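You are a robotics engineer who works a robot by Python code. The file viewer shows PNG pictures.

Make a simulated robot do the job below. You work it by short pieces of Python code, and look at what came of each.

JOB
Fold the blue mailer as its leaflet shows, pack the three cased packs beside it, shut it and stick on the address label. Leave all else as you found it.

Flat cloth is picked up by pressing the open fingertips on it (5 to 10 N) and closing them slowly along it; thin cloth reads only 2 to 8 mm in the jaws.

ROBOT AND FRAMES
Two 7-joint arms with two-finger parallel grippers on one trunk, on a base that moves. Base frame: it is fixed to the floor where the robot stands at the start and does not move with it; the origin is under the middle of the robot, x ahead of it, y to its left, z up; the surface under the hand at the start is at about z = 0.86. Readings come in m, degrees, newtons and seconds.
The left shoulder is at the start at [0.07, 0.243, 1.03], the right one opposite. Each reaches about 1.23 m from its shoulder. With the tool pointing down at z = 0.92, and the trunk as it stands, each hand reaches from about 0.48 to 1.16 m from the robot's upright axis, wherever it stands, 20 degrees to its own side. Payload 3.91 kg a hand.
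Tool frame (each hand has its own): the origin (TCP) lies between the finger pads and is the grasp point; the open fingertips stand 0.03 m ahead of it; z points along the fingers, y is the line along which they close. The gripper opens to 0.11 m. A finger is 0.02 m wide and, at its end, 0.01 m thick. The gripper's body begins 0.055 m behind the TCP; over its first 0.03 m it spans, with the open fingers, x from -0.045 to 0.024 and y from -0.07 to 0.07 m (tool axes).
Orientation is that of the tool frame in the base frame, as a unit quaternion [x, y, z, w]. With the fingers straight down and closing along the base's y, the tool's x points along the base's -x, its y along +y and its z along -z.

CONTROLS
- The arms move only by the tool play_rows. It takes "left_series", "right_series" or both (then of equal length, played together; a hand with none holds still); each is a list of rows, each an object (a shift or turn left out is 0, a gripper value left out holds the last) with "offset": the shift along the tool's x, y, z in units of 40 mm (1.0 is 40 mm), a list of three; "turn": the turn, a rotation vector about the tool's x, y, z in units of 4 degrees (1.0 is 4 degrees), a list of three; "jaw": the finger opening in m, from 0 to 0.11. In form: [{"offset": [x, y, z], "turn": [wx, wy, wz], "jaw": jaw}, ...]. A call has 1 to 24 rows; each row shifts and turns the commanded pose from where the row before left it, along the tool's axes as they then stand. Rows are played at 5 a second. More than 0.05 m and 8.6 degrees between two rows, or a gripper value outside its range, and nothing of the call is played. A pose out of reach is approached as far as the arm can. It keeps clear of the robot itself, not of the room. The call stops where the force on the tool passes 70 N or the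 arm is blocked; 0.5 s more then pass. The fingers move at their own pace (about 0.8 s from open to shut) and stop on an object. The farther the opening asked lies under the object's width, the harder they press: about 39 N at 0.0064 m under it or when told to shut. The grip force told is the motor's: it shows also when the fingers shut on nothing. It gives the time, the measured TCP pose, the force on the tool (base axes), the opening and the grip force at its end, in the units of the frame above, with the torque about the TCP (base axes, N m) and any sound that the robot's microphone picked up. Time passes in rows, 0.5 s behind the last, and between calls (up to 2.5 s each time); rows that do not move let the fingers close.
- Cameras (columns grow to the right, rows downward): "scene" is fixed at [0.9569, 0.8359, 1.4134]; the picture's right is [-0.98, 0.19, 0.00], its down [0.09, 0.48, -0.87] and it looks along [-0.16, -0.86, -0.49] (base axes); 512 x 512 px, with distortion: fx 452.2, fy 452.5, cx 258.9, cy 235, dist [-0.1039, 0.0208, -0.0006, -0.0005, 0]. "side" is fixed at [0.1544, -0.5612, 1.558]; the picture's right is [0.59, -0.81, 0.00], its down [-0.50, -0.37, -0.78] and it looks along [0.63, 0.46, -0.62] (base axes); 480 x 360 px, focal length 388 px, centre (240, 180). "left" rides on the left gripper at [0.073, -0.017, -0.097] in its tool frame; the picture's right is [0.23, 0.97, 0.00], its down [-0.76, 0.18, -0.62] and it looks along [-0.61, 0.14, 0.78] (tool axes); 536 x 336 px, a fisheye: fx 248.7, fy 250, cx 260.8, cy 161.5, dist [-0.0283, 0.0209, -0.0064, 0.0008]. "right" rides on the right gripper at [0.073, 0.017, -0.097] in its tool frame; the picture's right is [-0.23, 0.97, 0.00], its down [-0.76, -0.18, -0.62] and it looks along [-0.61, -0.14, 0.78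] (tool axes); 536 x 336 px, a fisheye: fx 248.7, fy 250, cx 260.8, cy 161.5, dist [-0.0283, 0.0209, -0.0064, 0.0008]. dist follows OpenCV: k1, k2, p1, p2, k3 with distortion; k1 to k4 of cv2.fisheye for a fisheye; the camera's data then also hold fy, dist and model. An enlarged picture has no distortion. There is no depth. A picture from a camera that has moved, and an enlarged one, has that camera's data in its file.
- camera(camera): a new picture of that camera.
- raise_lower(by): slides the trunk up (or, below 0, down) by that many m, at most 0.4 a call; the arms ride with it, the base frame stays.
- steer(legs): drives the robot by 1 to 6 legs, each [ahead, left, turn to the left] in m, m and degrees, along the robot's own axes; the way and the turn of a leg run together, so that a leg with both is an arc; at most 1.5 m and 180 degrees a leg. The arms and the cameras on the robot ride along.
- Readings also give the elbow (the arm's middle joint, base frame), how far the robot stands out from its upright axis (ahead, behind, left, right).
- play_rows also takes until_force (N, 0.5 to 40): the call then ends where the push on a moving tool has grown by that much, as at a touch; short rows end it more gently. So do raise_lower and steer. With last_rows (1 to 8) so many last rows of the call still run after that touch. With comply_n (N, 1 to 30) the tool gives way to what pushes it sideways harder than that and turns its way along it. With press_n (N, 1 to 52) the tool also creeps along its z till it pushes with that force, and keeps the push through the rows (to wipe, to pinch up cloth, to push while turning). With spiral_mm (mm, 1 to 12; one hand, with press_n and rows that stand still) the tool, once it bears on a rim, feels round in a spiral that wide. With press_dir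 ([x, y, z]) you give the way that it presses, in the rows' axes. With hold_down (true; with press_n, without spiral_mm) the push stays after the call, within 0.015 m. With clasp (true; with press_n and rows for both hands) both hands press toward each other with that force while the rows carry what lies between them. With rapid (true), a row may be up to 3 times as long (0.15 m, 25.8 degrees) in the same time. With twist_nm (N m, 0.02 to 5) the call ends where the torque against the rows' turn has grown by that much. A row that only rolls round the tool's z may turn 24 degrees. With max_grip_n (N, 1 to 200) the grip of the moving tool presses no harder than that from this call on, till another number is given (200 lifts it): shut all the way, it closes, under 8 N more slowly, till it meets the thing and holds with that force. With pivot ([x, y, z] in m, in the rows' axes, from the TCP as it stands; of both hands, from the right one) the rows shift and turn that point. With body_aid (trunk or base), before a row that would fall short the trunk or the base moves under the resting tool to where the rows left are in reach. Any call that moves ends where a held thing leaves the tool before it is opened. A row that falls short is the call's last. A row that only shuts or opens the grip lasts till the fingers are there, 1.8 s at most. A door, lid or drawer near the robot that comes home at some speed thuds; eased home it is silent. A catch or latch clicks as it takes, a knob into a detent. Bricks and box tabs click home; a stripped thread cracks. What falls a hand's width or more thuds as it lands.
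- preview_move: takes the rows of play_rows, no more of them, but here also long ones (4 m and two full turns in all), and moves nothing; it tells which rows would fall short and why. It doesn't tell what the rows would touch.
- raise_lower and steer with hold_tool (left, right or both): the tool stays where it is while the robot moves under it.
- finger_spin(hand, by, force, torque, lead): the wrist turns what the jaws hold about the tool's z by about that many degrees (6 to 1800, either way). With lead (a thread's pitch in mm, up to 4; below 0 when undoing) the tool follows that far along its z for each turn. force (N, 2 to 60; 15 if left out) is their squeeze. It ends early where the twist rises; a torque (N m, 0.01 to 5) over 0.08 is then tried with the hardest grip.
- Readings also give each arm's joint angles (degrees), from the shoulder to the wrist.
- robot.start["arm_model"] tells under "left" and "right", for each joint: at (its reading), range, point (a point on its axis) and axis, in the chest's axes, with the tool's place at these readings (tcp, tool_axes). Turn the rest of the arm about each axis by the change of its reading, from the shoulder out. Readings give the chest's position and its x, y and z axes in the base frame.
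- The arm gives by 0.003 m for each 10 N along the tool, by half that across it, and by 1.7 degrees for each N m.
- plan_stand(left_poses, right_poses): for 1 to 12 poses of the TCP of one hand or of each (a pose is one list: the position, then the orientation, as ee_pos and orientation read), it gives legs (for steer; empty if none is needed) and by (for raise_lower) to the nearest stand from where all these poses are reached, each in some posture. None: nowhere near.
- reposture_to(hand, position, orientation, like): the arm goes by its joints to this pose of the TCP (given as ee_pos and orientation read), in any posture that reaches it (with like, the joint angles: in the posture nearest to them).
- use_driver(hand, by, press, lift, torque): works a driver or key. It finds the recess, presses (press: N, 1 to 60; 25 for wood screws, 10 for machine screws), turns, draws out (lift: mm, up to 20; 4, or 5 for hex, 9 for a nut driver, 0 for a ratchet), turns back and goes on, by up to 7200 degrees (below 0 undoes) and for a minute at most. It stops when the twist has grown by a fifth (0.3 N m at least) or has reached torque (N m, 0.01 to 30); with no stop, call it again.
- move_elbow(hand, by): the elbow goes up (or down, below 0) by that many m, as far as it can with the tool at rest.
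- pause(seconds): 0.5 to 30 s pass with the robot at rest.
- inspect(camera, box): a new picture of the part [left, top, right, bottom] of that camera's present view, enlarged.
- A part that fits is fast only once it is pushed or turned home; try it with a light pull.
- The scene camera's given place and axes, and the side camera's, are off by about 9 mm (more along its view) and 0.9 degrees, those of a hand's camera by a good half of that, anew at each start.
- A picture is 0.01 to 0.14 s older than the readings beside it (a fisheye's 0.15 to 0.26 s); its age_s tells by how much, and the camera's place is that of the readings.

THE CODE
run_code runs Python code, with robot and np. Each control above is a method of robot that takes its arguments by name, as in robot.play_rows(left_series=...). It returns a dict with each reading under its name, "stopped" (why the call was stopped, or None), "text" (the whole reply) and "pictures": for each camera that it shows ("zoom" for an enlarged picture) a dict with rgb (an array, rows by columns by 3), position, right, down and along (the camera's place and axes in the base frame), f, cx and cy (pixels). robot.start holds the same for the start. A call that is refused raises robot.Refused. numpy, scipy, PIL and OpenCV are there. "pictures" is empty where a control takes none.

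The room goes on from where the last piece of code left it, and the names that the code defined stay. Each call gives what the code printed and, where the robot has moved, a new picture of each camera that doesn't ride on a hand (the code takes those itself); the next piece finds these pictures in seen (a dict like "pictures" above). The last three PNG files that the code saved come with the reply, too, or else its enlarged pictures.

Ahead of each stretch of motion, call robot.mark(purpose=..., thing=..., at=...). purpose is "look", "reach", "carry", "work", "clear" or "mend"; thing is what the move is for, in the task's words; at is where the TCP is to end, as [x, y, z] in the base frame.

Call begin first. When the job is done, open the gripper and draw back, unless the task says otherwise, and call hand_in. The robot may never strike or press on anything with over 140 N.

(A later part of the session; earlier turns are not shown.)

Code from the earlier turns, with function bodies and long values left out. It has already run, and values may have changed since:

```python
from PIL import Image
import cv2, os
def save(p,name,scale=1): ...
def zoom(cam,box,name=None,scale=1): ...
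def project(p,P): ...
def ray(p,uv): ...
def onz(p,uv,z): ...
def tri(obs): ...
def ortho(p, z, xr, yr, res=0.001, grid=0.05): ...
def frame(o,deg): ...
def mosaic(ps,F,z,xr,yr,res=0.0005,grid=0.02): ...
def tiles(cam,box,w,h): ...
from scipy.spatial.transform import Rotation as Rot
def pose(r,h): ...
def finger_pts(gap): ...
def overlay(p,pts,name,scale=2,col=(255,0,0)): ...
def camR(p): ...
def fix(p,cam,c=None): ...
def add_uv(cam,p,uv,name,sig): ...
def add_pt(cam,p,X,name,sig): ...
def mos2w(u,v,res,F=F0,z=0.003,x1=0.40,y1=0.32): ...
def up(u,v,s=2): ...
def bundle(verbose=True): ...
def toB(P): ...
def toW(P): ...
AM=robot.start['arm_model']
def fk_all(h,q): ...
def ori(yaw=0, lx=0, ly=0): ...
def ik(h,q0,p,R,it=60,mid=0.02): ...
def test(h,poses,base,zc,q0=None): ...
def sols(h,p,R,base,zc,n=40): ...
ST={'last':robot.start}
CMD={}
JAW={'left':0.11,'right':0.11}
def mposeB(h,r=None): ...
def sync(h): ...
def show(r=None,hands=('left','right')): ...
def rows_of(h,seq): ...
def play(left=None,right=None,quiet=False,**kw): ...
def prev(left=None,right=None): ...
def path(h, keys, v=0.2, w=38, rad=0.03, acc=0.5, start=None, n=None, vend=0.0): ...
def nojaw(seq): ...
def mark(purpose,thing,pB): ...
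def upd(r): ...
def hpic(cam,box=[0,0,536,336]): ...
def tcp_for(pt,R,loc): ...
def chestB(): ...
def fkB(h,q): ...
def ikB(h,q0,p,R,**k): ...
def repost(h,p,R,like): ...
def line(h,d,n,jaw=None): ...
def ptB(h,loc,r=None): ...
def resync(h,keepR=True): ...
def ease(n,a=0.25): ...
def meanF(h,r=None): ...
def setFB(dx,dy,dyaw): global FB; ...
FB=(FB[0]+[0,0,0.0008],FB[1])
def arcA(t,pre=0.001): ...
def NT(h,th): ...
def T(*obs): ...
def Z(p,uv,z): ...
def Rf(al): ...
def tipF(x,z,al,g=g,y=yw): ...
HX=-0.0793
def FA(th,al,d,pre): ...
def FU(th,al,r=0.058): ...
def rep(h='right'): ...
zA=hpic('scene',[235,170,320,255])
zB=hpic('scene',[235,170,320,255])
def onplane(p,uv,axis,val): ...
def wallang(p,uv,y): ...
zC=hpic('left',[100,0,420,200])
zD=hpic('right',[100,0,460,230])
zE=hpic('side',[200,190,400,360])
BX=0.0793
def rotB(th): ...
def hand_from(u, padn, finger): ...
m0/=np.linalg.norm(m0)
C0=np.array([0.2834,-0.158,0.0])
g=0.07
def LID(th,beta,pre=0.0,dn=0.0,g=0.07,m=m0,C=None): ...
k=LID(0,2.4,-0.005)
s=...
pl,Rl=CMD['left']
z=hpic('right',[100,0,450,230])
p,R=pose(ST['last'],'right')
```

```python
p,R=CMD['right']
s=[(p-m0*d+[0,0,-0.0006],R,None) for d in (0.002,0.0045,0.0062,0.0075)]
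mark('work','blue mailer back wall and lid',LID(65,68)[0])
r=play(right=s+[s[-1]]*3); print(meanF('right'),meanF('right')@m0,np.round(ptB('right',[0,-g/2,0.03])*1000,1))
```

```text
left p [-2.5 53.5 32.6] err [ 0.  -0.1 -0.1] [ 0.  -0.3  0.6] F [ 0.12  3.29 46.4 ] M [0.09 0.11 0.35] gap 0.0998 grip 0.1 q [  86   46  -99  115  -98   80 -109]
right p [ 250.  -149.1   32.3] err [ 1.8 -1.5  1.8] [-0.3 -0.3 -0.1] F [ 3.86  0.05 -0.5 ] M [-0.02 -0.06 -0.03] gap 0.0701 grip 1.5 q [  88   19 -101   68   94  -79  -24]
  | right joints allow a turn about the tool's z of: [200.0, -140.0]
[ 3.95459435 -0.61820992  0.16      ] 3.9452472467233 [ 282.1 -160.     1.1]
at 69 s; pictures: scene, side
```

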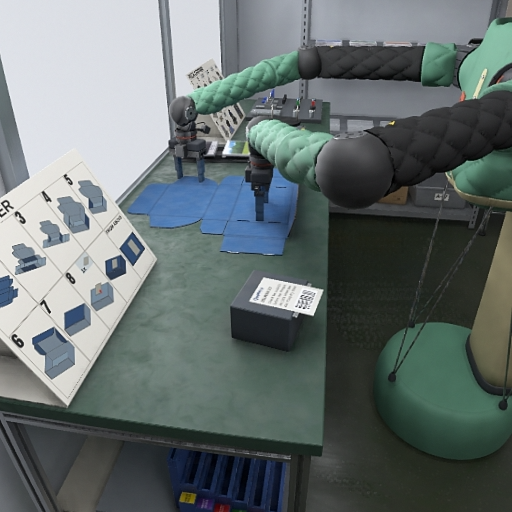

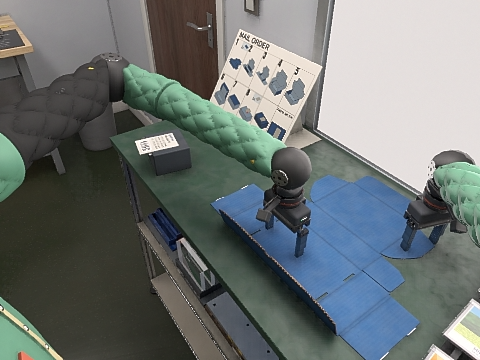

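```python
p,R=CMD['right']
s=[(p+[0,0,-0.0019],R,None)]*2+[(p+[0,0,-0.0012]-m0*0.0014,R,None)]*3
r=play(right=s,quiet=True); print(meanF('right'),meanF('right')@m0,np.round(ptB('right',[0,-g/2,0.03])*1000,1))
# reference: commanded pad point now, with the table load taken off
pc=CMD['right'][0]+CMD['right'][1]@np.array([0,-g/2,0.03]); pc[2]+=meanF('right')[2]/3300
pre0=float(meanF('right')@m0)/2200; C1=pc+m0*pre0; print(C1,pre0)
def repL(th):
    F=meanF('right'); Q=rotB(th); c=ptB('right',[0,-g/2,0.03])
    print('pad',np.round(c*1000,1),'th',round(np.degrees(np.arctan2(c[2],c[0]-BX)),1),'N',round(F@(Q@m0),2),'T',round(-F@Q[:,2],2),'F',F)
s=nojaw([LID(13*e,2.4+13*e,pre0+0.0008*e,C=C1) for e in ease(6)])
r=play(right=s+[s[-1]]*3); repL(13)
```

```text
[ 7.80793367 -2.75584321  4.08      ] 8.279110434040957 [ 282.  -160.1    0.9]
[ 0.28233345 -0.1590248  -0.00090297] 0.0037632320154731623
left p [-2.6 53.4 32.6] err [-0.1 -0.1 -0.1] [ 0.  -0.2  0.5] F [-0.13  4.78 44.4 ] M [0.08 0.11 0.23] gap 0.0998 grip 0.1 q [  86   46  -99  115  -98   81 -109]
right p [ 243.4 -150.4   75.8] err [ 2.6 -1.   0.2] [-0.5 -0.7 -0.3] F [ 8.66 -3.58  0.7 ] M [-0.08 -0.27 -0.11] gap 0.0708 grip 4.0 q [ 90  22 -98  72  96 -79 -24]
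  | right joints allow a turn about the tool's z of: [200.0, -140.0]
pad [ 276.2 -159.    44.5] th 12.7 N 9.08 T 1.29 F [ 8.57454644 -3.19721026  0.66      ]
at 72 s; pictures: scene, side
```

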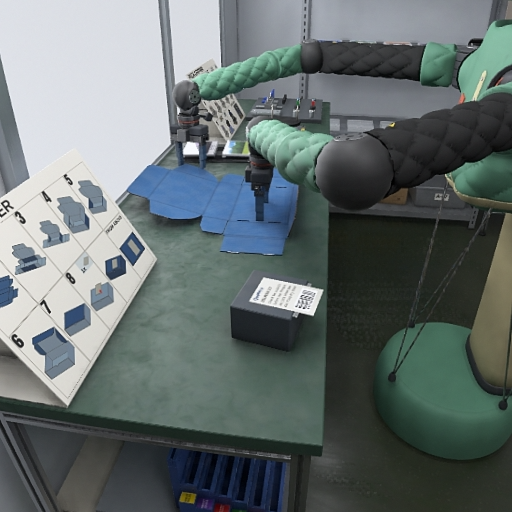

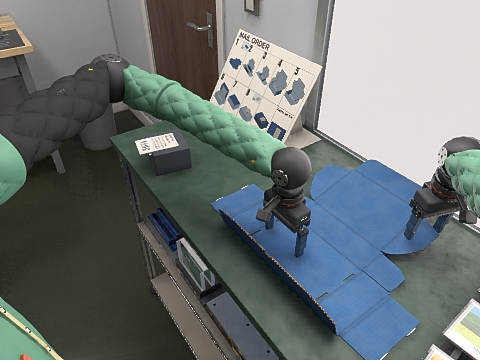

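```python
zA=hpic('scene',[120,140,240,240]); save(zA,'a.png',2)
def chain(th1,th2,th3=0):
    a=np.array([BX,0.001]); t=np.radians([th1,th1+th2,th1+th2+th3])
    b=a+0.0735*np.array([np.cos(t[0]),np.sin(t[0])]); c=b+0.155*np.array([np.cos(t[1]),np.sin(t[1])]); d=c+0.067*np.array([np.cos(t[2]),np.sin(t[2])])
    return a,b,c,d
```

```text
at 72 s; pictures: a.png
```

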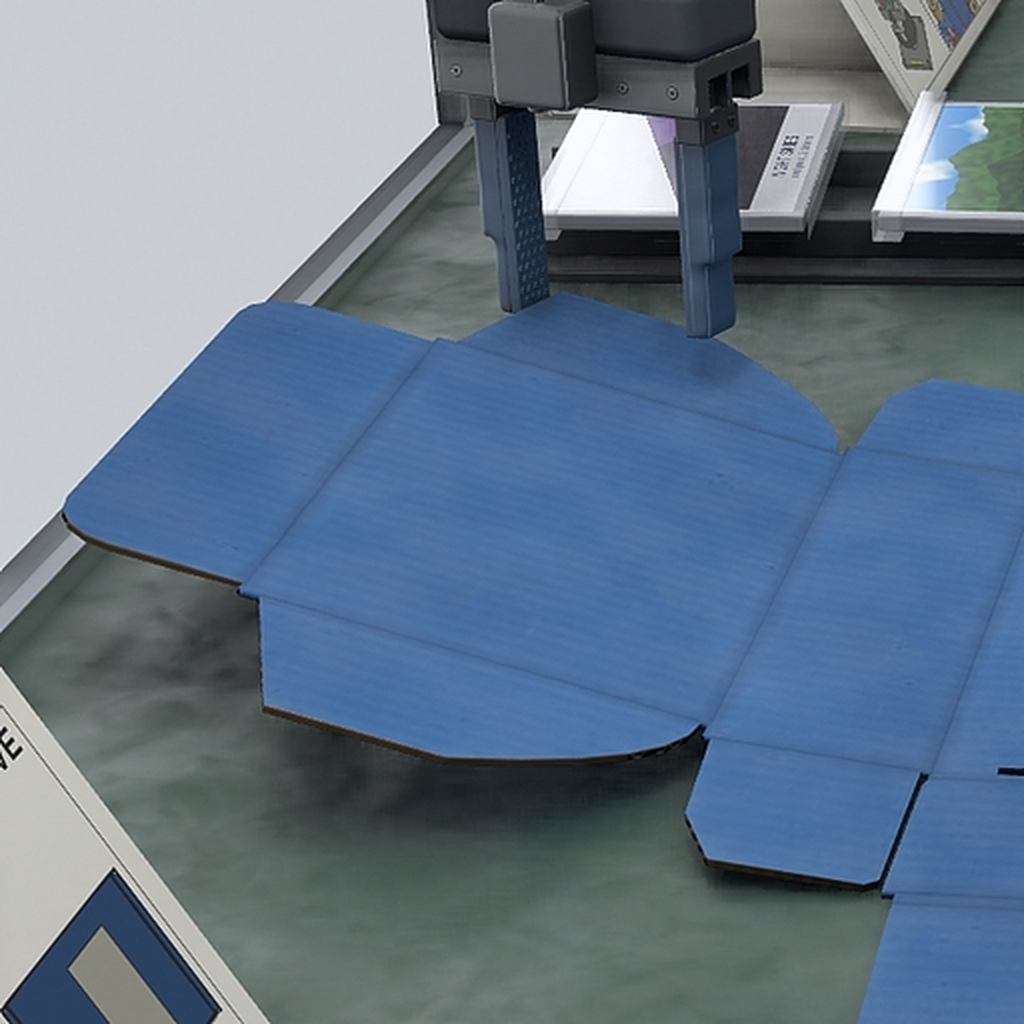

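```python
def lidang(z,uvb,uvc):
    b=onplane(z,uvb,1,0.118); c=onplane(z,uvc,1,0.110)
    t1=np.degrees(np.arctan2(b[2]-0.0012,b[0]-BX)); t2=np.degrees(np.arctan2(c[2]-b[2],c[0]-b[0]))
    print(np.round(b*1000,1),np.round(c*1000,1),'wall',round(t1,1),'lid',round(t2,1)); return t1,t2
lidang(zA,(704,738),(239,589)); print(np.round(onplane(zA,(927,773),1,0.118)*1000,1))
```

```text
[152.2 118.    9.3] [301.6 110.   49.8] wall 6.4 lid 15.2
[ 81.  118.    0.9]
at 72 s; pictures: none, as the robot has not moved
```

```python
pre=pre0-0.0004
s=nojaw([LID(13+22*e,15.4+22*e,pre0+0.0008-0.0012*min(1,4*e),C=C1) for e in ease(8)])
r=play(right=s+[s[-1]]*3); repL(35)
zA=hpic('scene',[120,120,240,240]); save(zA,'a.png',2)
```

```text
left p [-2.7 53.4 32.6] err [-0.2 -0.2 -0.1] [-0.1 -0.4  0.6] F [ 1.05  3.68 44.5 ] M [0.09 0.06 0.24] gap 0.0998 grip 0.0 q [  87   46  -98  115  -98   81 -109]
right p [ 209.6 -155.   147.6] err [-0.9 -0.1  1.9] [ 0.  -0.3 -0.2] F [-0.3   0.64 -1.  ] M [-0.01 -0.    0.05] gap 0.0698 grip 0.0 q [ 93  27 -94  80 100 -79 -25]
  | right joints allow a turn about the tool's z of: [200.0, -140.0]
pad [ 243.1 -158.1  116.1] th 35.3 N 0.04 T -0.12 F [-0.00061073  0.13601333  0.15      ]
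at 75 s; pictures: scene, side, a.png
```

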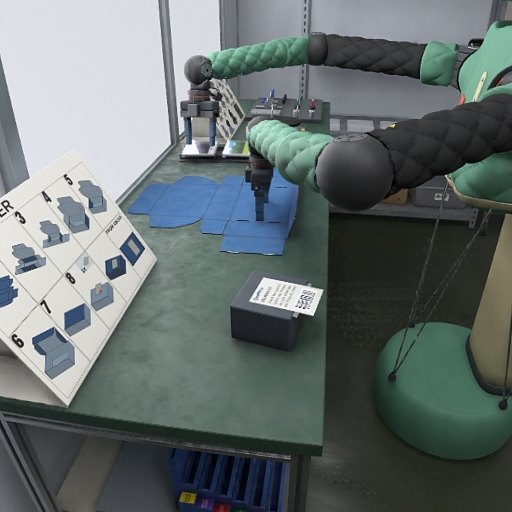

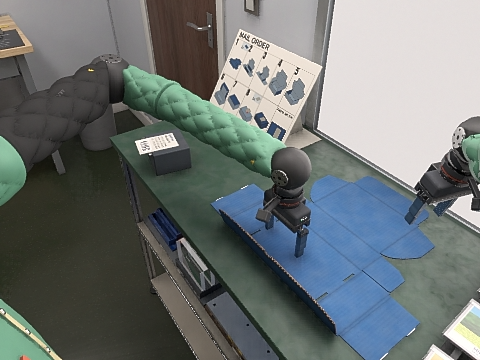

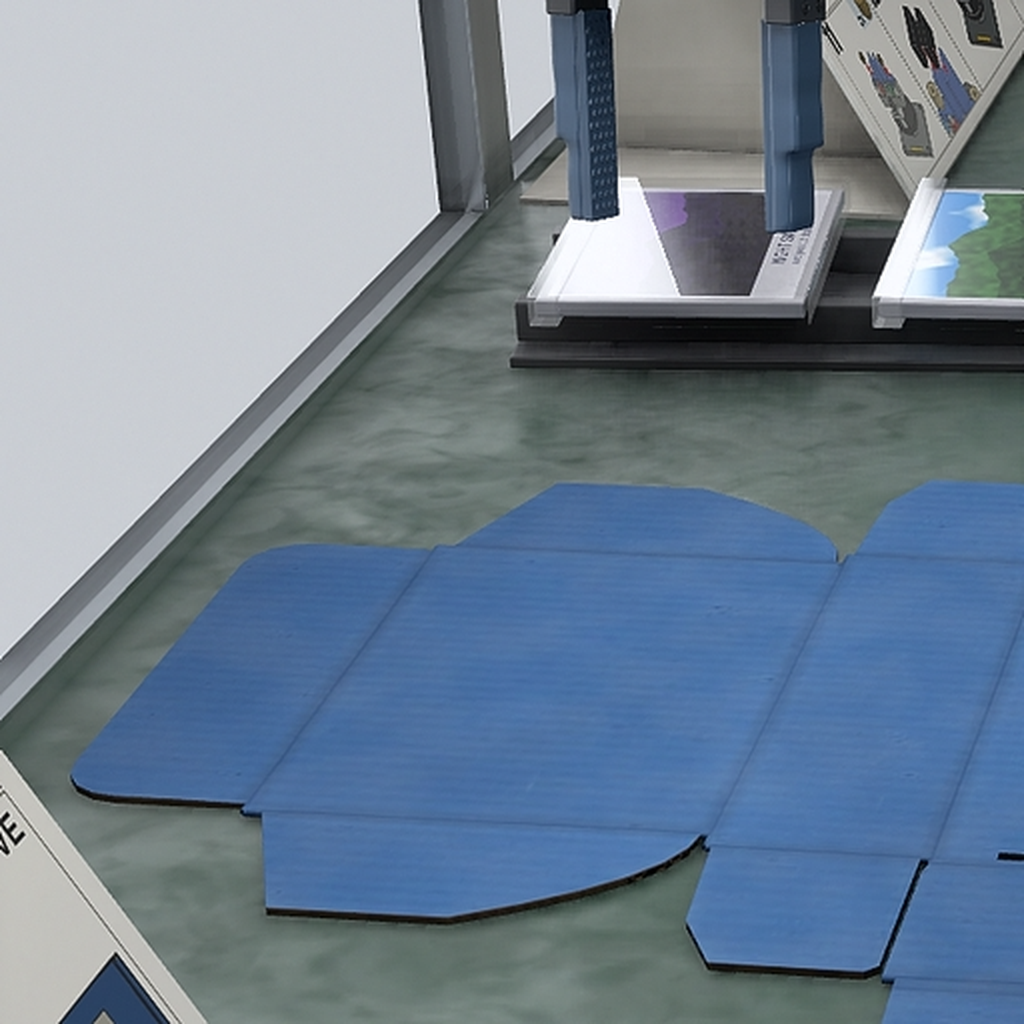

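```python
lidang(zA,(704,848),(243,809))
Ts=[fix(p,'side') for p in tiles('side',[195,165,450,360],96,72)]
m=mosaic(Ts,FB,0.0012,(-0.12,0.40),(-0.3,0.3),0.0005); save(m,'a.png')
Tc=[fix(p,'scene') for p in tiles('scene',[125,160,325,260],86,86)]
m=mosaic(Tc,FB,0.0012,(-0.12,0.40),(-0.3,0.3),0.0005); save(m,'b.png')
```

```text
[153.  118.    0.5] [307.1 110.    1.7] wall -0.6 lid 0.4
at 75 s; pictures: a.png, b.png
```

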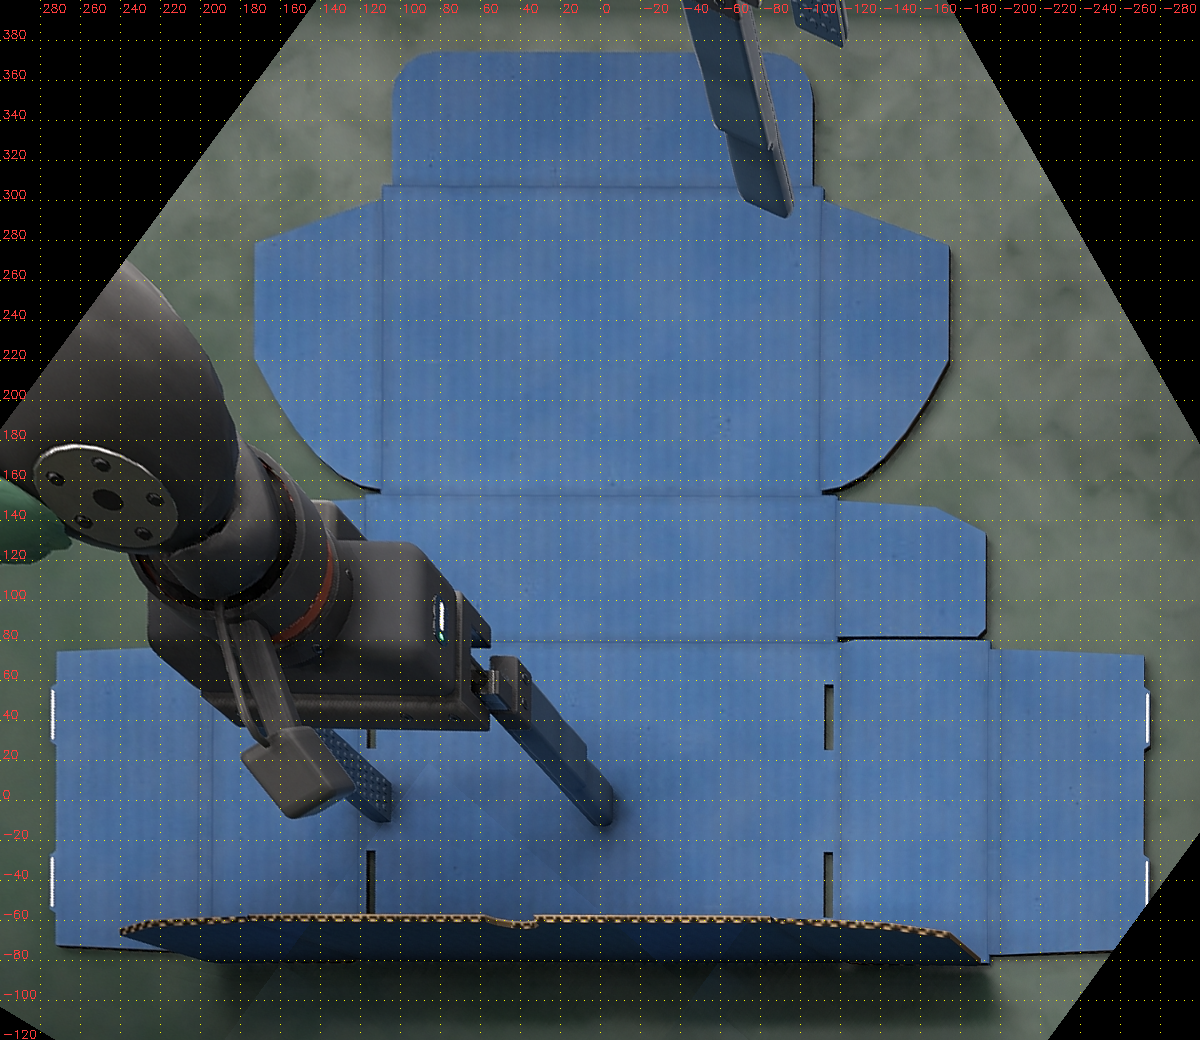

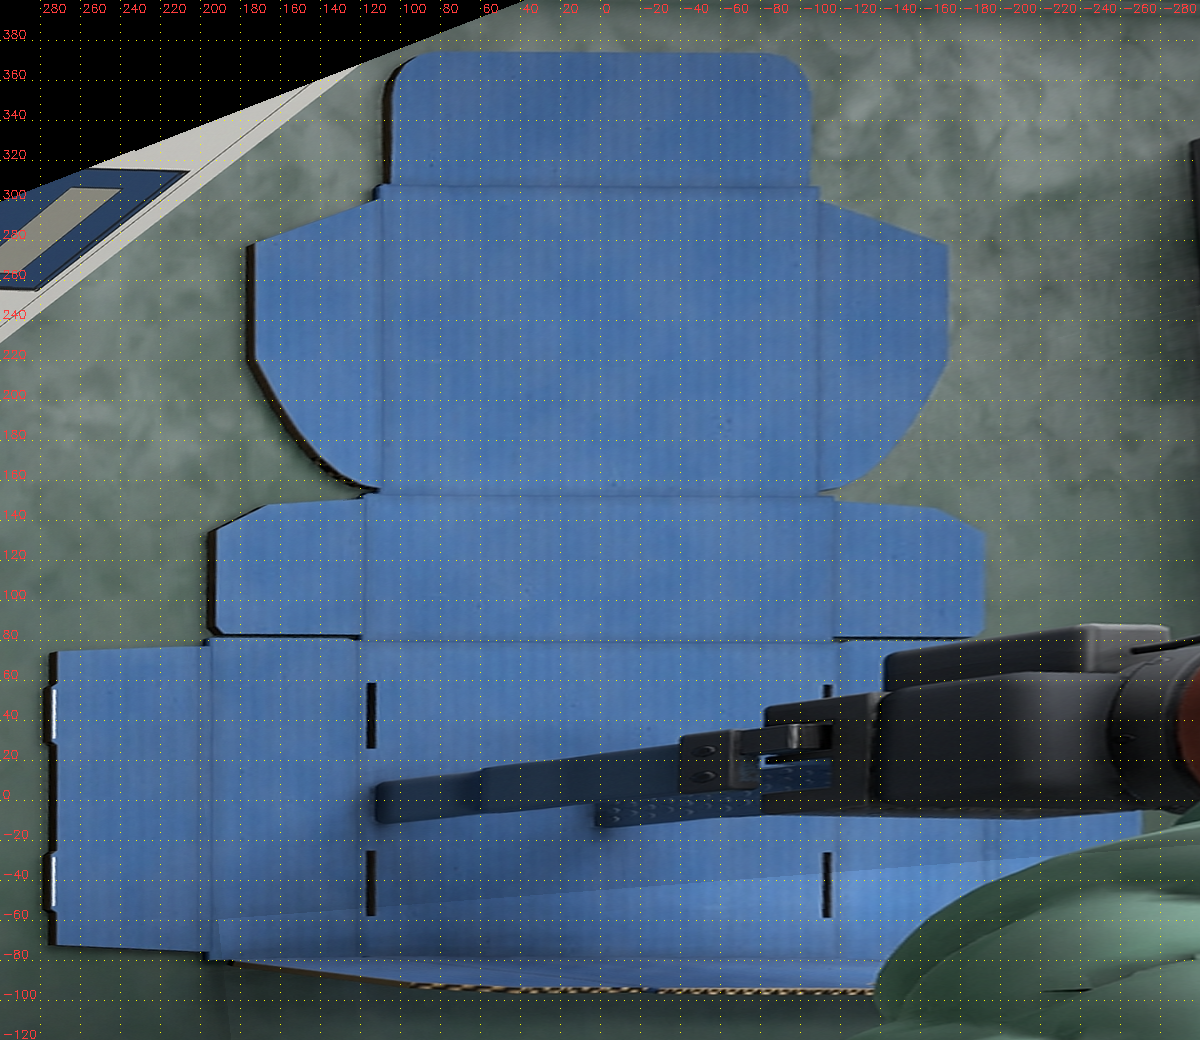

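```python
def up_(k,dz): return (k[0]+[0,0,dz],k[1],k[2])
k=LID(0,2.3,-0.004,C=C1)
mark('mend','blue mailer back wall and lid',k[0])
s=path('right',[up_(LID(0,2.3,-0.006,C=C1),0.035),up_(k,0.003)],v=[0.2,0.1],rad=0.03)
s+=[up_(k,0.001),up_(k,-0.0008),up_(LID(0,2.3,-0.0015,C=C1),-0.0012),up_(LID(0,2.3,0.0012,C=C1),-0.0012)]+[up_(LID(0,2.3,0.003,C=C1),-0.0012)]*4
r=play(right=nojaw(s)); repL(0)
zc0=hpic('right',[190,130,280,200]); save(zc0,'a.png',2)
```

```text
left p [-2.7 53.4 32.6] err [-0.2 -0.2 -0.1] [ 0.  -0.2  0.5] F [ 0.25  3.22 43.8 ] M [0.08 0.1  0.26] gap 0.0998 grip 0.1 q [  87   46  -98  115  -98   81 -109]
right p [ 249.5 -148.2   30.6] err [ 2.  -0.9  1.3] [ 0.1 -0.2 -0. ] F [ 9.26 -0.46  3.7 ] M [ 0.02 -0.11 -0.01] gap 0.0703 grip 1.3 q [  89   19 -100   69   94  -80  -24]
  | right joints allow a turn about the tool's z of: [200.0, -140.0]
pad [ 281.6 -158.9   -0.7] th -0.2 N 7.97 T -3.76 F [ 8.40002299 -0.02477561  3.76      ]
at 78 s; pictures: scene, side, a.png
```

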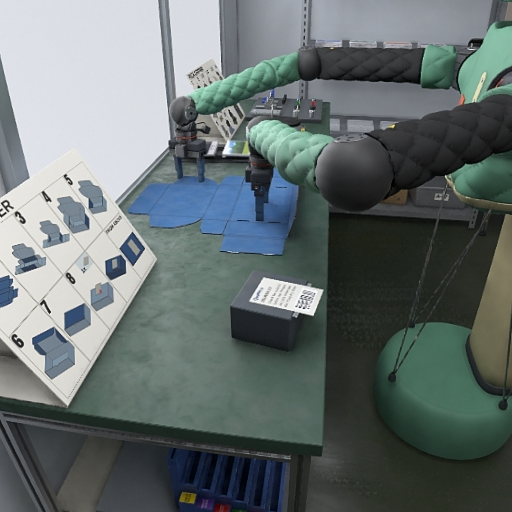

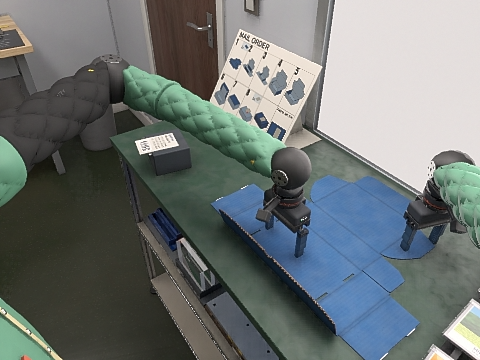

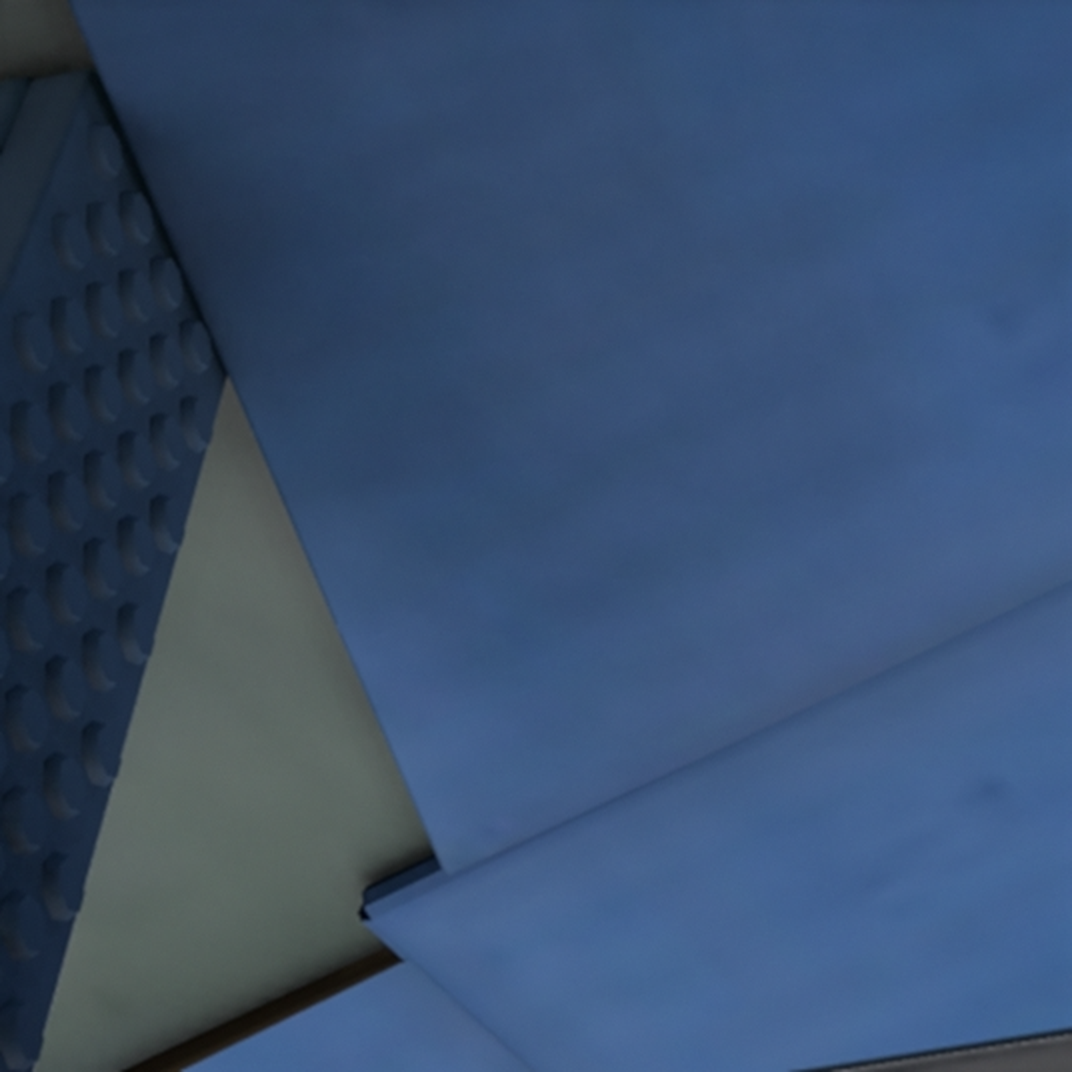

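```python
ths=[2.5,8.5,16.5,24.8,33,41.2,49.4,57.5,64.5,69,71]
s=nojaw([LID(t,2.3+min(5,t*0.3),0.003+0.0011*min(1,t/10),C=C1) for t in ths])
prev(right=s)
mark('work','blue mailer back wall and lid',s[-1][0])
r=play(right=s+[s[-1]]*2); repL(71)
zA=hpic('scene',[120,90,270,240]); save(zA,'a.png',2)
```

```text
preview: every row is in reach
left p [-2.9 53.3 32.6] err [-0.4 -0.2 -0.1] [ 0.1 -0.5  0.2] F [ 0.18  4.77 46.  ] M [0.12 0.09 0.1 ] gap 0.0997 grip 0.1 q [  86   46  -99  115  -98   81 -109]
right p [ 102.8 -147.4  173.2] err [-0.7  0.5  1.4] [ 0.2 -0.3 -0.3] F [-0.48 -0.15 -0.1 ] M [ 0.01 -0.04  0.  ] gap 0.0699 grip 0.1 q [  96   36 -106  120   21  -75   28]
  | right joints allow a turn about the tool's z of: [230.0, -240.0]
pad [ 144.6 -157.5  189.9] th 71.0 N 0.02 T 0.58 F [ 0.53452633 -0.16817135 -0.22      ]
at 80 s; pictures: scene, side, a.png
```

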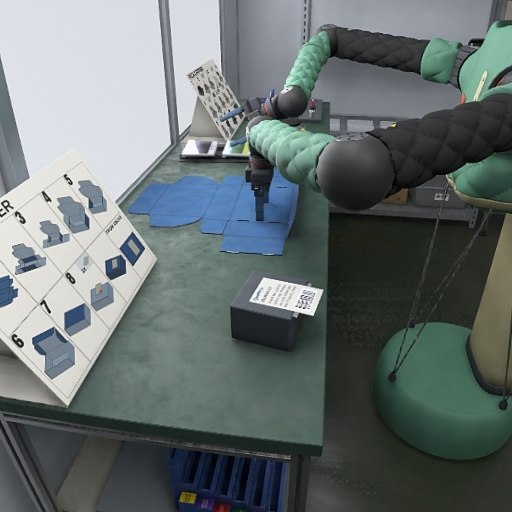

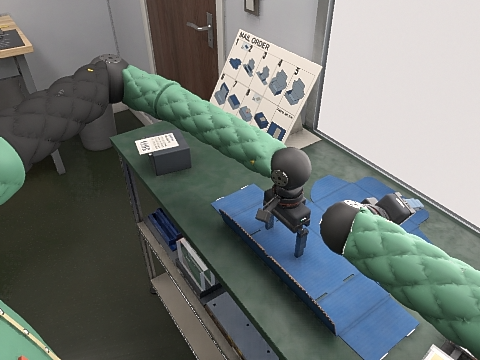

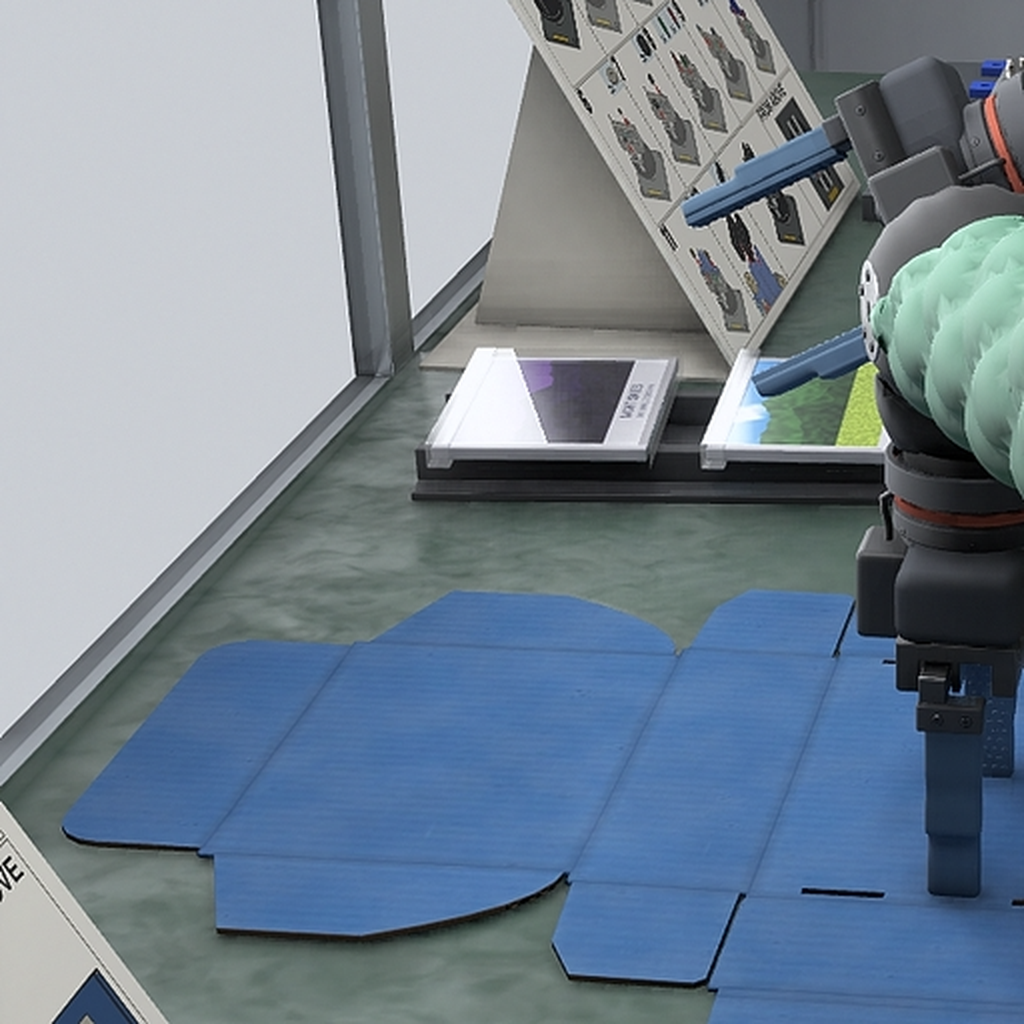

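```python
setFB(-0.0005,0,-0.3)
RG=0.160
def FLAP(th,al,g,ytip=-0.101,lift=0.0,r=RG,extra=0.0):
    # lower pad tip on the lid's underside; al = lean from the lid's normal toward -y
    Q=rotB(th); h=np.array([BX,0,0.0005]); R0=ori(0,0,-al)
    c=h+Q@np.array([r,ytip,-0.0012+lift]); R=rotB(th+extra)@R0
    return (tcp_for(c,R,[0,-g/2,0.03]),R,g)
def simpath(h,seq,q0=None,every=3):
    q=np.array(ST['last'][h+'_joint angles'] if q0 is None else q0,float); lo,hi=np.array(AM[h]['range']).T
    for i,(p,R,_) in enumerate(seq):
        q,ep,er,pts=ikB(h,q,p,R,it=25,mid=0.01)
        if i%every==0 or i==len(seq)-1 or ep>0.002: print(i,np.round(p*1000),np.round(q).astype(int),'err %.0f %.0f'%(ep*1000,er),'elb',np.round(pts[3],2),'wr',np.round(pts[5],2))
    return q
kA=FLAP(0,80,0.11,ytip=-0.19,lift=0.012)
s=path('right',[(np.array([0.19,-0.24,0.16]),ori(25,-15,-55),0.1),up_(kA,0.03),kA],v=0.2)
s2=[FLAP(t,min(90,80+t/3),0.11 if t<20 else 0.002,lift=0.012*(t==0)) for t in range(0,141,7)]
q=simpath('right',s+s2)
```

```text
0 [ 106. -149.  172.] [  93   37 -103  118   22  -73   25] err 0 0 elb [-0.18 -0.63  0.36] wr [-0.06 -0.16  0.26]
3 [ 123. -167.  169.] [ 86  41 -91 115  36 -65  23] err 0 0 elb [-0.21 -0.66  0.31] wr [-0.02 -0.2   0.29]
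6 [ 143. -188.  167.] [ 81  44 -83 109  57 -57  20] err 0 0 elb [-0.23 -0.68  0.28] wr [ 0.03 -0.25  0.3 ]
9 [ 162. -210.  164.] [ 76  45 -75 102  80 -52  14] err 0 0 elb [-0.24 -0.69  0.25] wr [ 0.08 -0.31  0.3 ]
12 [ 182. -228.  159.] [ 68  44 -66  94 101 -53   8] err 0 0 elb [-0.25 -0.69  0.2 ] wr [ 0.13 -0.37  0.28]
15 [ 205. -230.  141.] [ 60  38 -55  84 114 -60   8] err 0 0 elb [-0.24 -0.65  0.14] wr [ 0.18 -0.4   0.23]
18 [ 230. -216.  111.] [ 53  29 -43  73 120 -69  14] err 0 0 elb [-0.23 -0.58  0.07] wr [ 0.23 -0.4   0.16]
21 [ 239. -210.   71.] [ 48  23 -34  68 117 -74  16] err 0 0 elb [-0.24 -0.53  0.03] wr [ 0.24 -0.4   0.1 ]
24 [ 221. -126.   94.] [ 45  16 -29  74 111 -70   7] err 0 0 elb [-0.24 -0.47 -0.01] wr [ 0.22 -0.31  0.11]
27 [ 210. -131.   92.] [ 41  13 -23  74 111 -74 -16] err 0 0 elb [-0.26 -0.45 -0.03] wr [ 0.21 -0.32  0.09]
30 [ 169. -131.  133.] [ 39  14 -21  83 108 -73 -29] err 0 0 elb [-0.28 -0.46 -0.05] wr [ 0.17 -0.32  0.13]
33 [ 115. -131.  156.] [ 35  16 -20  93 106 -72 -44] err 0 0 elb [-0.31 -0.47 -0.07] wr [ 0.12 -0.32  0.16]
36 [  57. -131.  159.] [ 30  17 -19 102 105 -70 -62] err 0 0 elb [-0.34 -0.48 -0.09] wr [ 0.06 -0.32  0.16]
39 [   2. -131.  141.] [ 24  18 -18 109 104 -69 -81] err 0 0 elb [-0.39 -0.49 -0.12] wr [ 0.   -0.32  0.14]
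42 [ -43. -131.  103.] [  18   19  -18  113  103  -68 -104] err 0 0 elb [-0.44 -0.5  -0.14] wr [-0.04 -0.32  0.1 ]
at 80 s; pictures: none, as the robot has not moved
```

```python
def FW(th,r=0.058,y=0.0,g=0.05):
    t=np.radians(th); return (np.array([HX-r*np.cos(t),y,0.0003+r*np.sin(t)]),ori(90,-(90-th),0),g)
JAW['left']=0.10; resync('left')
kL=FW(74.4)
sL=path('left',[(np.array([-0.005,0.048,0.075]),ori(20),0.065),(np.array([-0.05,0.022,0.128]),ori(62,-7,0),0.05),FW(74.4,0.12),kL],v=[0.12,0.2,0.2,0.12],rad=[0.02,0.04,0.025])
kA=FLAP(0,66,0.11,ytip=-0.188,lift=0.0135)
sR=path('right',[(np.array([0.19,-0.225,0.16]),ori(28,-15,-42),0.1),up_(kA,0.04),kA],v=0.2,rad=[0.06,0.03],n=len(sL))
print(len(sL)); prev(left=sL,right=sR)
print(max(np.degrees(Rot.from_matrix(a[1].T@b[1]).magnitude()) for a,b in zip(sR,sR[1:])))
```

```text
18
preview: every row is in reach
8.820015604596925
at 80 s; pictures: scene, side
```

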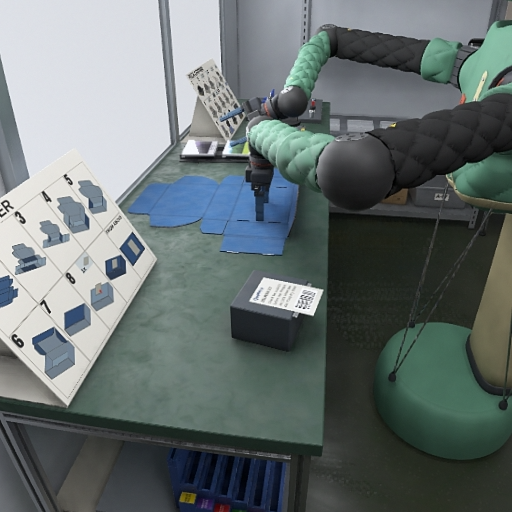

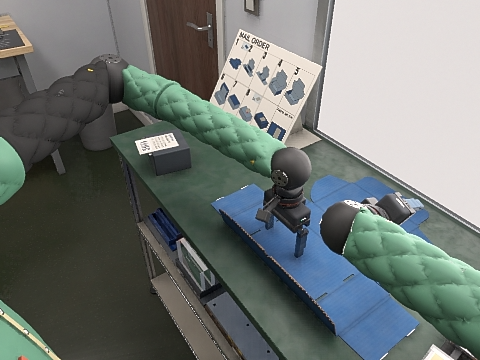

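```python
def hand_boxes(h,g):
    s=-1 if h=='left' else 1
    B=[]
    for f in (1,-1):
        B+=[('tip',[-.010,.010],sorted([f*g/2,f*(g/2+.010)]),[.005,.03]),('fing',[-.011,.011],sorted([f*g/2,f*(g/2+.015)]),[-.043,.005]),('brk',[-.013,.013],sorted([f*(g/2-.001),f*(g/2+.017)]),[-.055,-.043])]
    B+=[('rail',[-.023,.023],[-.060,.060],[-.077,-.057]),('body',[-.024,.024],[-.056,.056],[-.110,-.077]),('side',[-.046,-.024],[-.016,.016],[-.104,-.063]),('neck',[-.035,.035],[-.035,.035],[-.15,-.11]),('cam',[.058,.096],sorted([s*.002,s*.034]),[-.128,-.090])]
    return B
def corners(b): return np.array([[x,y,z] for x in b[1] for y in b[2] for z in b[3]])
EDG=[(0,1),(2,3),(4,5),(6,7),(0,2),(1,3),(4,6),(5,7),(0,4),(1,5),(2,6),(3,7)]
def drawsegs(p,segs,name,scale=2,col=(255,0,0)):
    im=np.array(Image.fromarray(p['rgb'].astype(np.uint8)).resize((p['rgb'].shape[1]*scale,p['rgb'].shape[0]*scale),Image.LANCZOS))
    for a,b in segs:
        u=(project(p,toW(np.array([a,b])))+0.5)*scale-0.5
        if np.abs(u).max()<6000: cv2.line(im,tuple(np.round(u[0]).astype(int).tolist()),tuple(np.round(u[1]).astype(int).tolist()),col,1,cv2.LINE_AA)
    save(im,name)
def handsegs(h):
    p,R=mposeB(h); out=[]
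    for b in hand_boxes(h,ST['last'][h+'_finger_gap']):
        c=corners(b)@R.T+p; out+=[(c[i],c[j]) for i,j in EDG]
    return out
drawsegs(hpic('side',[235,140,345,262]),handsegs('left'),'a.png')
drawsegs(hpic('scene',[205,75,325,195]),handsegs('left')+handsegs('right'),'b.png')
```

```text
at 80 s; pictures: a.png, b.png
```

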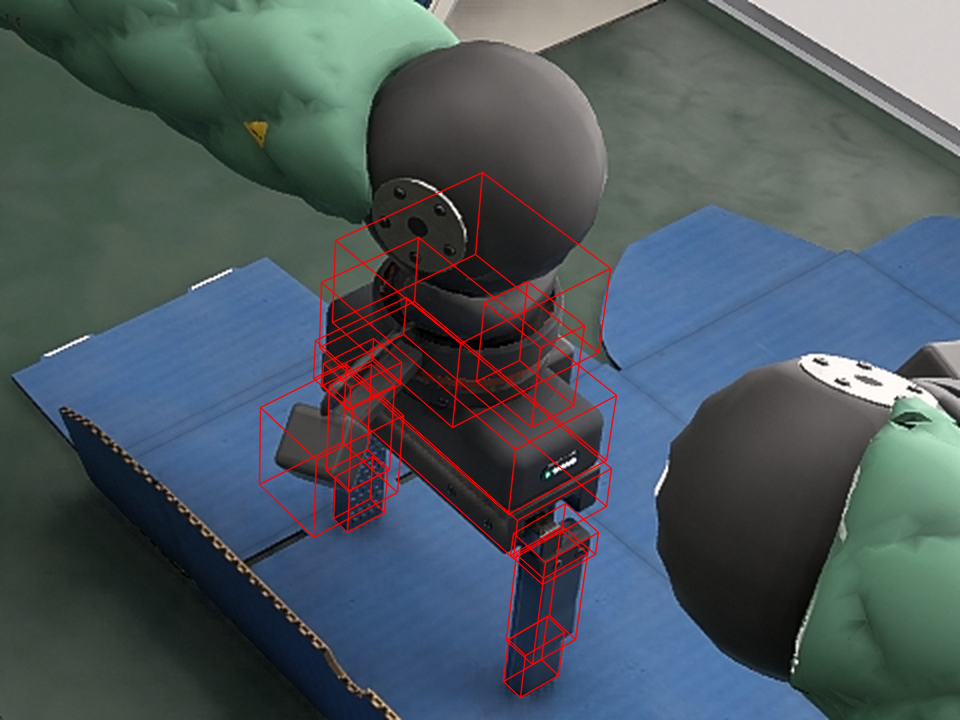

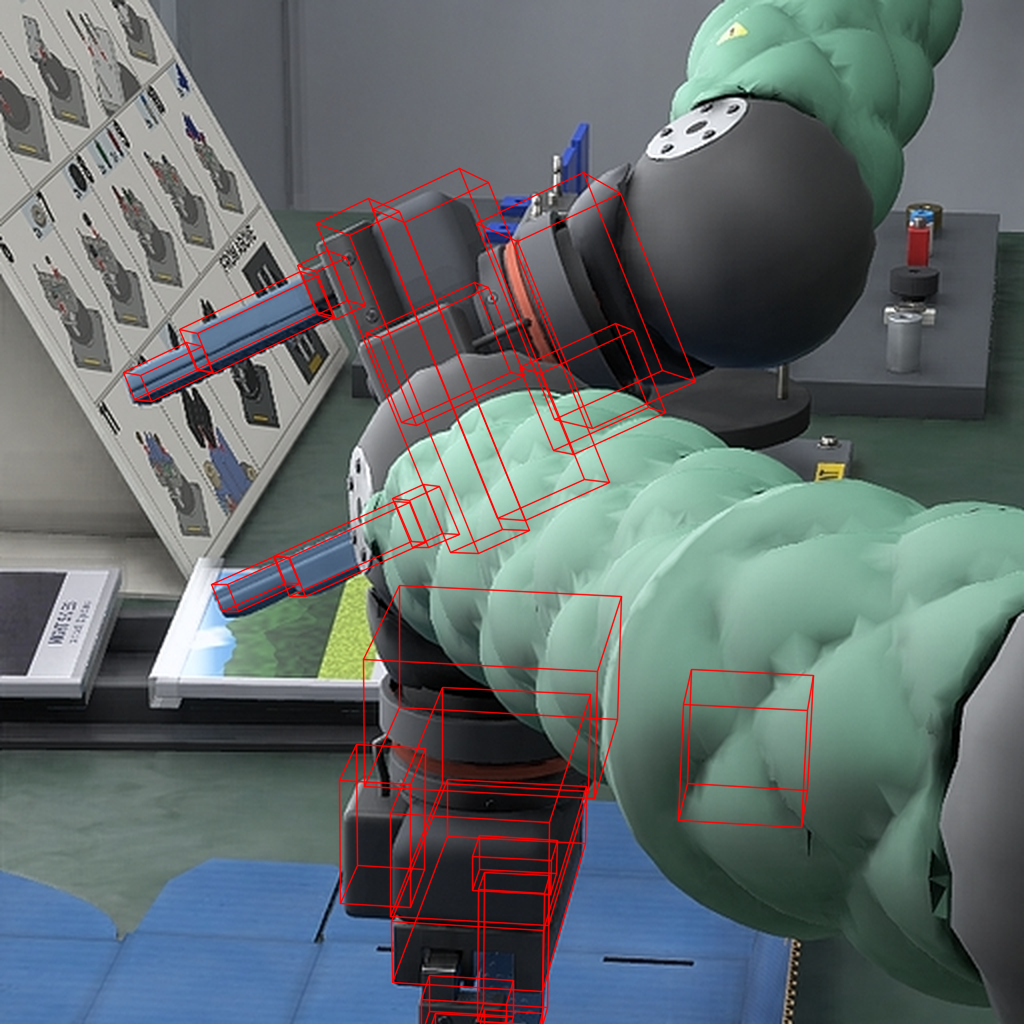

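```python
from matplotlib.path import Path as MPath
```

```text
Traceback (most recent call last):
  File "code54", line 2, in <module>
    from matplotlib.path import Path as MPath
ModuleNotFoundError: No module named 'matplotlib'
at 80 s; pictures: none, as the robot has not moved
```

```python
FB0=frame([0.71730221,-0.31453578,0.8592],-18.88)   # first blank frame, in which the room was measured
def boxpts(b,step=0.006):
    ax=[np.linspace(lo,hi,max(2,int(np.ceil((hi-lo)/step))+1)) for lo,hi in b[1:]]
    G=np.stack(np.meshgrid(*ax,indexing='ij'),-1); m=np.zeros(G.shape[:3],bool); m[[0,-1]]=1; m[:,[0,-1]]=1; m[:,:,[0,-1]]=1
    return G[m]
_sp=np.random.default_rng(1).normal(size=(500,3)); _sp/=np.linalg.norm(_sp,axis=1)[:,None]
_HC={}
def handpts(h,g):
    key=(h,round(g,3))
    if key not in _HC:
        P=[];N=[]
        for b in hand_boxes(h,g):
            q=boxpts(b,0.004 if b[0] in('tip','fing') else 0.007)
            if b[0]=='neck': q[:,:2]*=np.minimum(1,0.036/np.maximum(np.hypot(q[:,0],q[:,1]),1e-6))[:,None]
            P.append(q); N+=[b[0]]*len(q)
        P.append(_sp*0.046+[0,0,-0.19]); N+=['ball']*len(_sp)
        _HC[key]=(np.concatenate(P),np.array(N))
    return _HC[key]
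def polydist(P,o,ex,ey,poly,t=0.00125):
    d=P-o; n=np.cross(ex,ey); u=np.stack([d@ex,d@ey],1); w=np.abs(d@n); poly=np.array(poly)/1000
    best=np.full(len(P),9.); sg=[]
    for a,b in zip(poly,np.roll(poly,-1,0)):
        e=b-a; f=np.clip((u-a)@e/(e@e),0,1); best=np.minimum(best,np.linalg.norm(u-a-f[:,None]*e,axis=1)); sg.append(e[0]*(u[:,1]-a[1])-e[1]*(u[:,0]-a[0]))
    sg=np.array(sg); ins=(sg>=0).all(0)|(sg<=0).all(0)
    return np.where(ins,w-t,np.hypot(best,np.maximum(w-t,0)))
def panels(A):
    # A: crease angles in degrees. each panel: origin, outward dir, along-hinge dir, polygon (mm)
    X,Y,Zz=np.eye(3); out={}
    def child(n,e,a): a=np.radians(a); return e*np.cos(a)+n*np.sin(a), n*np.cos(a)-e*np.sin(a)
    z0=np.array([0,0,0.0003])
    out['base']=(z0,X,Y,[(-79,-121),(79,-121),(79,121),(-79,121)])
    ear=[(0,3),(74.5,3),(74.5,55),(50,67.5),(0,71)]
    for nm,sx in (('f',-1),('b',1)):
        e,n=child(Zz,sx*X,A[nm]); o=z0+sx*X*0.0793; out[nm]=(o,e,Y,[(0,-118),(73,-118),(73,118),(0,118)])
        for sn,sy in (('l',1),('r',-1)):
            e2,n2=child(n,sy*Y,A.get(nm+sn,0)); out['ear'+nm+sn]=(o+sy*Y*0.118,e2,e,ear)
        if nm=='b':
            o2=o+e*0.0735; e2,n2=child(n,e,A.get('lid',0)); out['lid']=(o2,e2,Y,[(0,-110),(155,-110),(155,110),(0,110)])
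            e3,n3=child(n2,e2,A.get('tuck',0)); out['tuck']=(o2+e2*0.155,e3,Y,[(0,-106),(50,-106),(67,-89),(67,89),(50,106),(0,106)])
            for sn,sy in (('l',1),('r',-1)):
                e4,n4=child(n2,sy*Y,A.get('d'+sn,0)); out['dust'+sn]=(o2+sy*Y*0.110,e4,e2,[(0,2),(14,5),(30,17),(48,40),(63.5,68),(63.5,125),(0,147)])
    for sn,sy in (('l',1),('r',-1)):
        e,n=child(Zz,sy*Y,A.get('s'+sn,0)); o=z0+sy*Y*0.121; out['out'+sn]=(o,e,X,[(0,-81),(73,-81),(73,81),(0,81)])
        e2,n2=child(n,e,A.get('i'+sn,0)/2); e3,n3=child(n2,e2,A.get('i'+sn,0)/2); out['in'+sn]=(o+e*0.073+e2*0.0068,e3,X,[(0,-77),(71,-73),(71,73),(0,77)])
    return out
def boxdist(P,c,yaw,half):
    R=frame([0,0,0],yaw)[1]; d=np.abs((P-np.array(c))@R)-np.array(half)
    return np.linalg.norm(np.maximum(d,0),axis=1)+np.minimum(d.max(1),0)
ROOM={'D':([-0.005,-0.402,0.027],7.5,[0.058,0.081,0.008]),'H':([0.139,-0.385,0.027],5,[0.058,0.081,0.008]),'N':([0.283,-0.369,0.027],7.5,[0.058,0.081,0.008]),
      'rack':([0.142,-0.389,0.011],6,[0.218,0.078,0.011]),'disp':([-0.085,0.515,0.0375],-12,[0.058,0.058,0.0375]),'fixture':([0.01,-0.70,0.05],0,[0.09,0.075,0.05])}
def roomdist(P):
    Q=(toW(P)-FB0[0])@FB0[1]; out={}
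    out['table']=np.where(Q[:,0]>-0.178,Q[:,2]-0.0003,np.hypot(Q[:,0]+0.178,np.maximum(Q[:,2],0))); out['wall']=0.402-Q[:,0]
    for k,(c,yw,hf) in ROOM.items(): out[k]=boxdist(Q,c,yw,hf)
    e=np.array([0.148,0,0.26]); e/=np.linalg.norm(e)
    out['leaf1']=polydist(Q,np.array([0.206,0.332,0.003]),e,np.array([0,1.,0]),[(0,0),(299,0),(299,421),(0,421)],0.003)
    out['leaf2']=polydist(Q,np.array([0.206,-0.497,0.003]),e,np.array([0,-1.,0]),[(0,0),(299,0),(299,421),(0,421)],0.003)
    return out
def clear(h,seq,A=None,skip=(),lim=0.008,other=None):
    worst={}; g=JAW[h]
    for i,(p,R,j) in enumerate(seq):
        g=g if j is None else j; P,N=handpts(h,g); P=P@R.T+p; D=roomdist(P)
        if A is not None:
            for k,v in panels(A[i] if isinstance(A,list) else A).items(): D[k]=polydist(P,*v)
        if other is not None:
            o=other[min(i,len(other)-1)]; oh='left' if h=='right' else 'right'
            from scipy.spatial import cKDTree
            D['hand']=cKDTree(handpts(oh,JAW[oh] if o[2] is None else o[2])[0]@o[1].T+o[0]).query(P)[0]
        for k,d in D.items():
            if k in skip: continue
            for part in set(N[d<lim]):
                m=d[N==part].min()
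                if (k,part) not in worst or m<worst[(k,part)][0]: worst[(k,part)]=(m,i)
    print('clear',h,{'%s/%s'%k:(round(v[0]*1000,1),v[1]) for k,v in sorted(worst.items())})
def both(kl,kr,ol={},orr={}):
    n=max(len(path('left',kl,**ol)),len(path('right',kr,**orr)))
    return path('left',kl,n=n,**ol),path('right',kr,n=n,**orr)
def here(h): return [(CMD[h][0],CMD[h][1],JAW[h])]
ANG={'f':74.4,'b':0}
sL,sR=both([(np.array([-0.005,0.048,0.075]),ori(20),0.065),(np.array([-0.05,0.022,0.128]),ori(62,-7,0),0.05),FW(74.4,0.12),kL],[(np.array([0.19,-0.225,0.16]),ori(28,-15,-42),0.1),up_(kA,0.04),kA],dict(v=[0.12,0.2,0.2,0.12],rad=[0.02,0.04,0.025]),dict(v=0.2,rad=[0.06,0.03]))
clear('left',sL,ANG,other=sR,lim=0.012); clear('right',sR,ANG,lim=0.012)
```

```text
clear left {'base/tip': (np.float64(3.1), 0), 'outl/tip': (np.float64(9.3), 0), 'table/tip': (np.float64(5.1), 0)}
clear right {'table/fing': (np.float64(9.8), 20), 'table/tip': (np.float64(4.2), 20)}
at 80 s; pictures: none, as the robot has not moved
```

```python
mark('reach','blue mailer front wall (to tilt the blank)',kL[0])
r=play(left=sL,right=sR); print(toB(r['right_elbow']))
r=play(left=[(kL[0],kL[1],0.0)],max_grip_n=25)
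save(zoom('side',[200,150,480,360]),'a.png',2)
```

```text
left p [-98.6  -1.   39.7] err [ -3.7  -1.  -16.5] [ 0.2  0.3 -0.1] F [-2.41  1.65 10.2 ] M [ 0.04  0.32 -0.02] gap 0.05 grip 0.0 q [  82   44  -97  132 -118   85    1]
right p [ 238.3 -193.3   76.5] err [-1.  -0.3  1.3] [ 0.1 -0.3 -0.2] F [-0.84  0.68 -0.6 ] M [ 0.    0.   -0.04] gap 0.1089 grip 0.1 q [ 70  35 -76  74 136 -56  13]
  | left joints allow a turn about the tool's z of: [190.0, -190.0] / right joints allow a turn about the tool's z of: [170.0, -190.0]
[-0.20145424 -0.62422382  0.1952    ]
left p [-97.8   1.6  36.8] err [ -2.9   1.6 -19.4] [ 0.2  0.2 -0.1] F [ 1.13 -0.27  1.5 ] M [-0.02 -0.03  0.03] gap 0.0 grip 21.6 q [  82   45  -97  132 -119   85    1]
right p [ 238.5 -191.6   75.7] err [-0.8  1.5  0.5] [ 0.1 -0.3 -0.2] F [-0.61 -0.72  0.1 ] M [0.01 0.   0.  ] gap 0.1089 grip 0.0 q [ 70  35 -76  74 136 -56  13]
  | left joints allow a turn about the tool's z of: [190.0, -190.0]
at 88 s; pictures: scene, side, a.png
```

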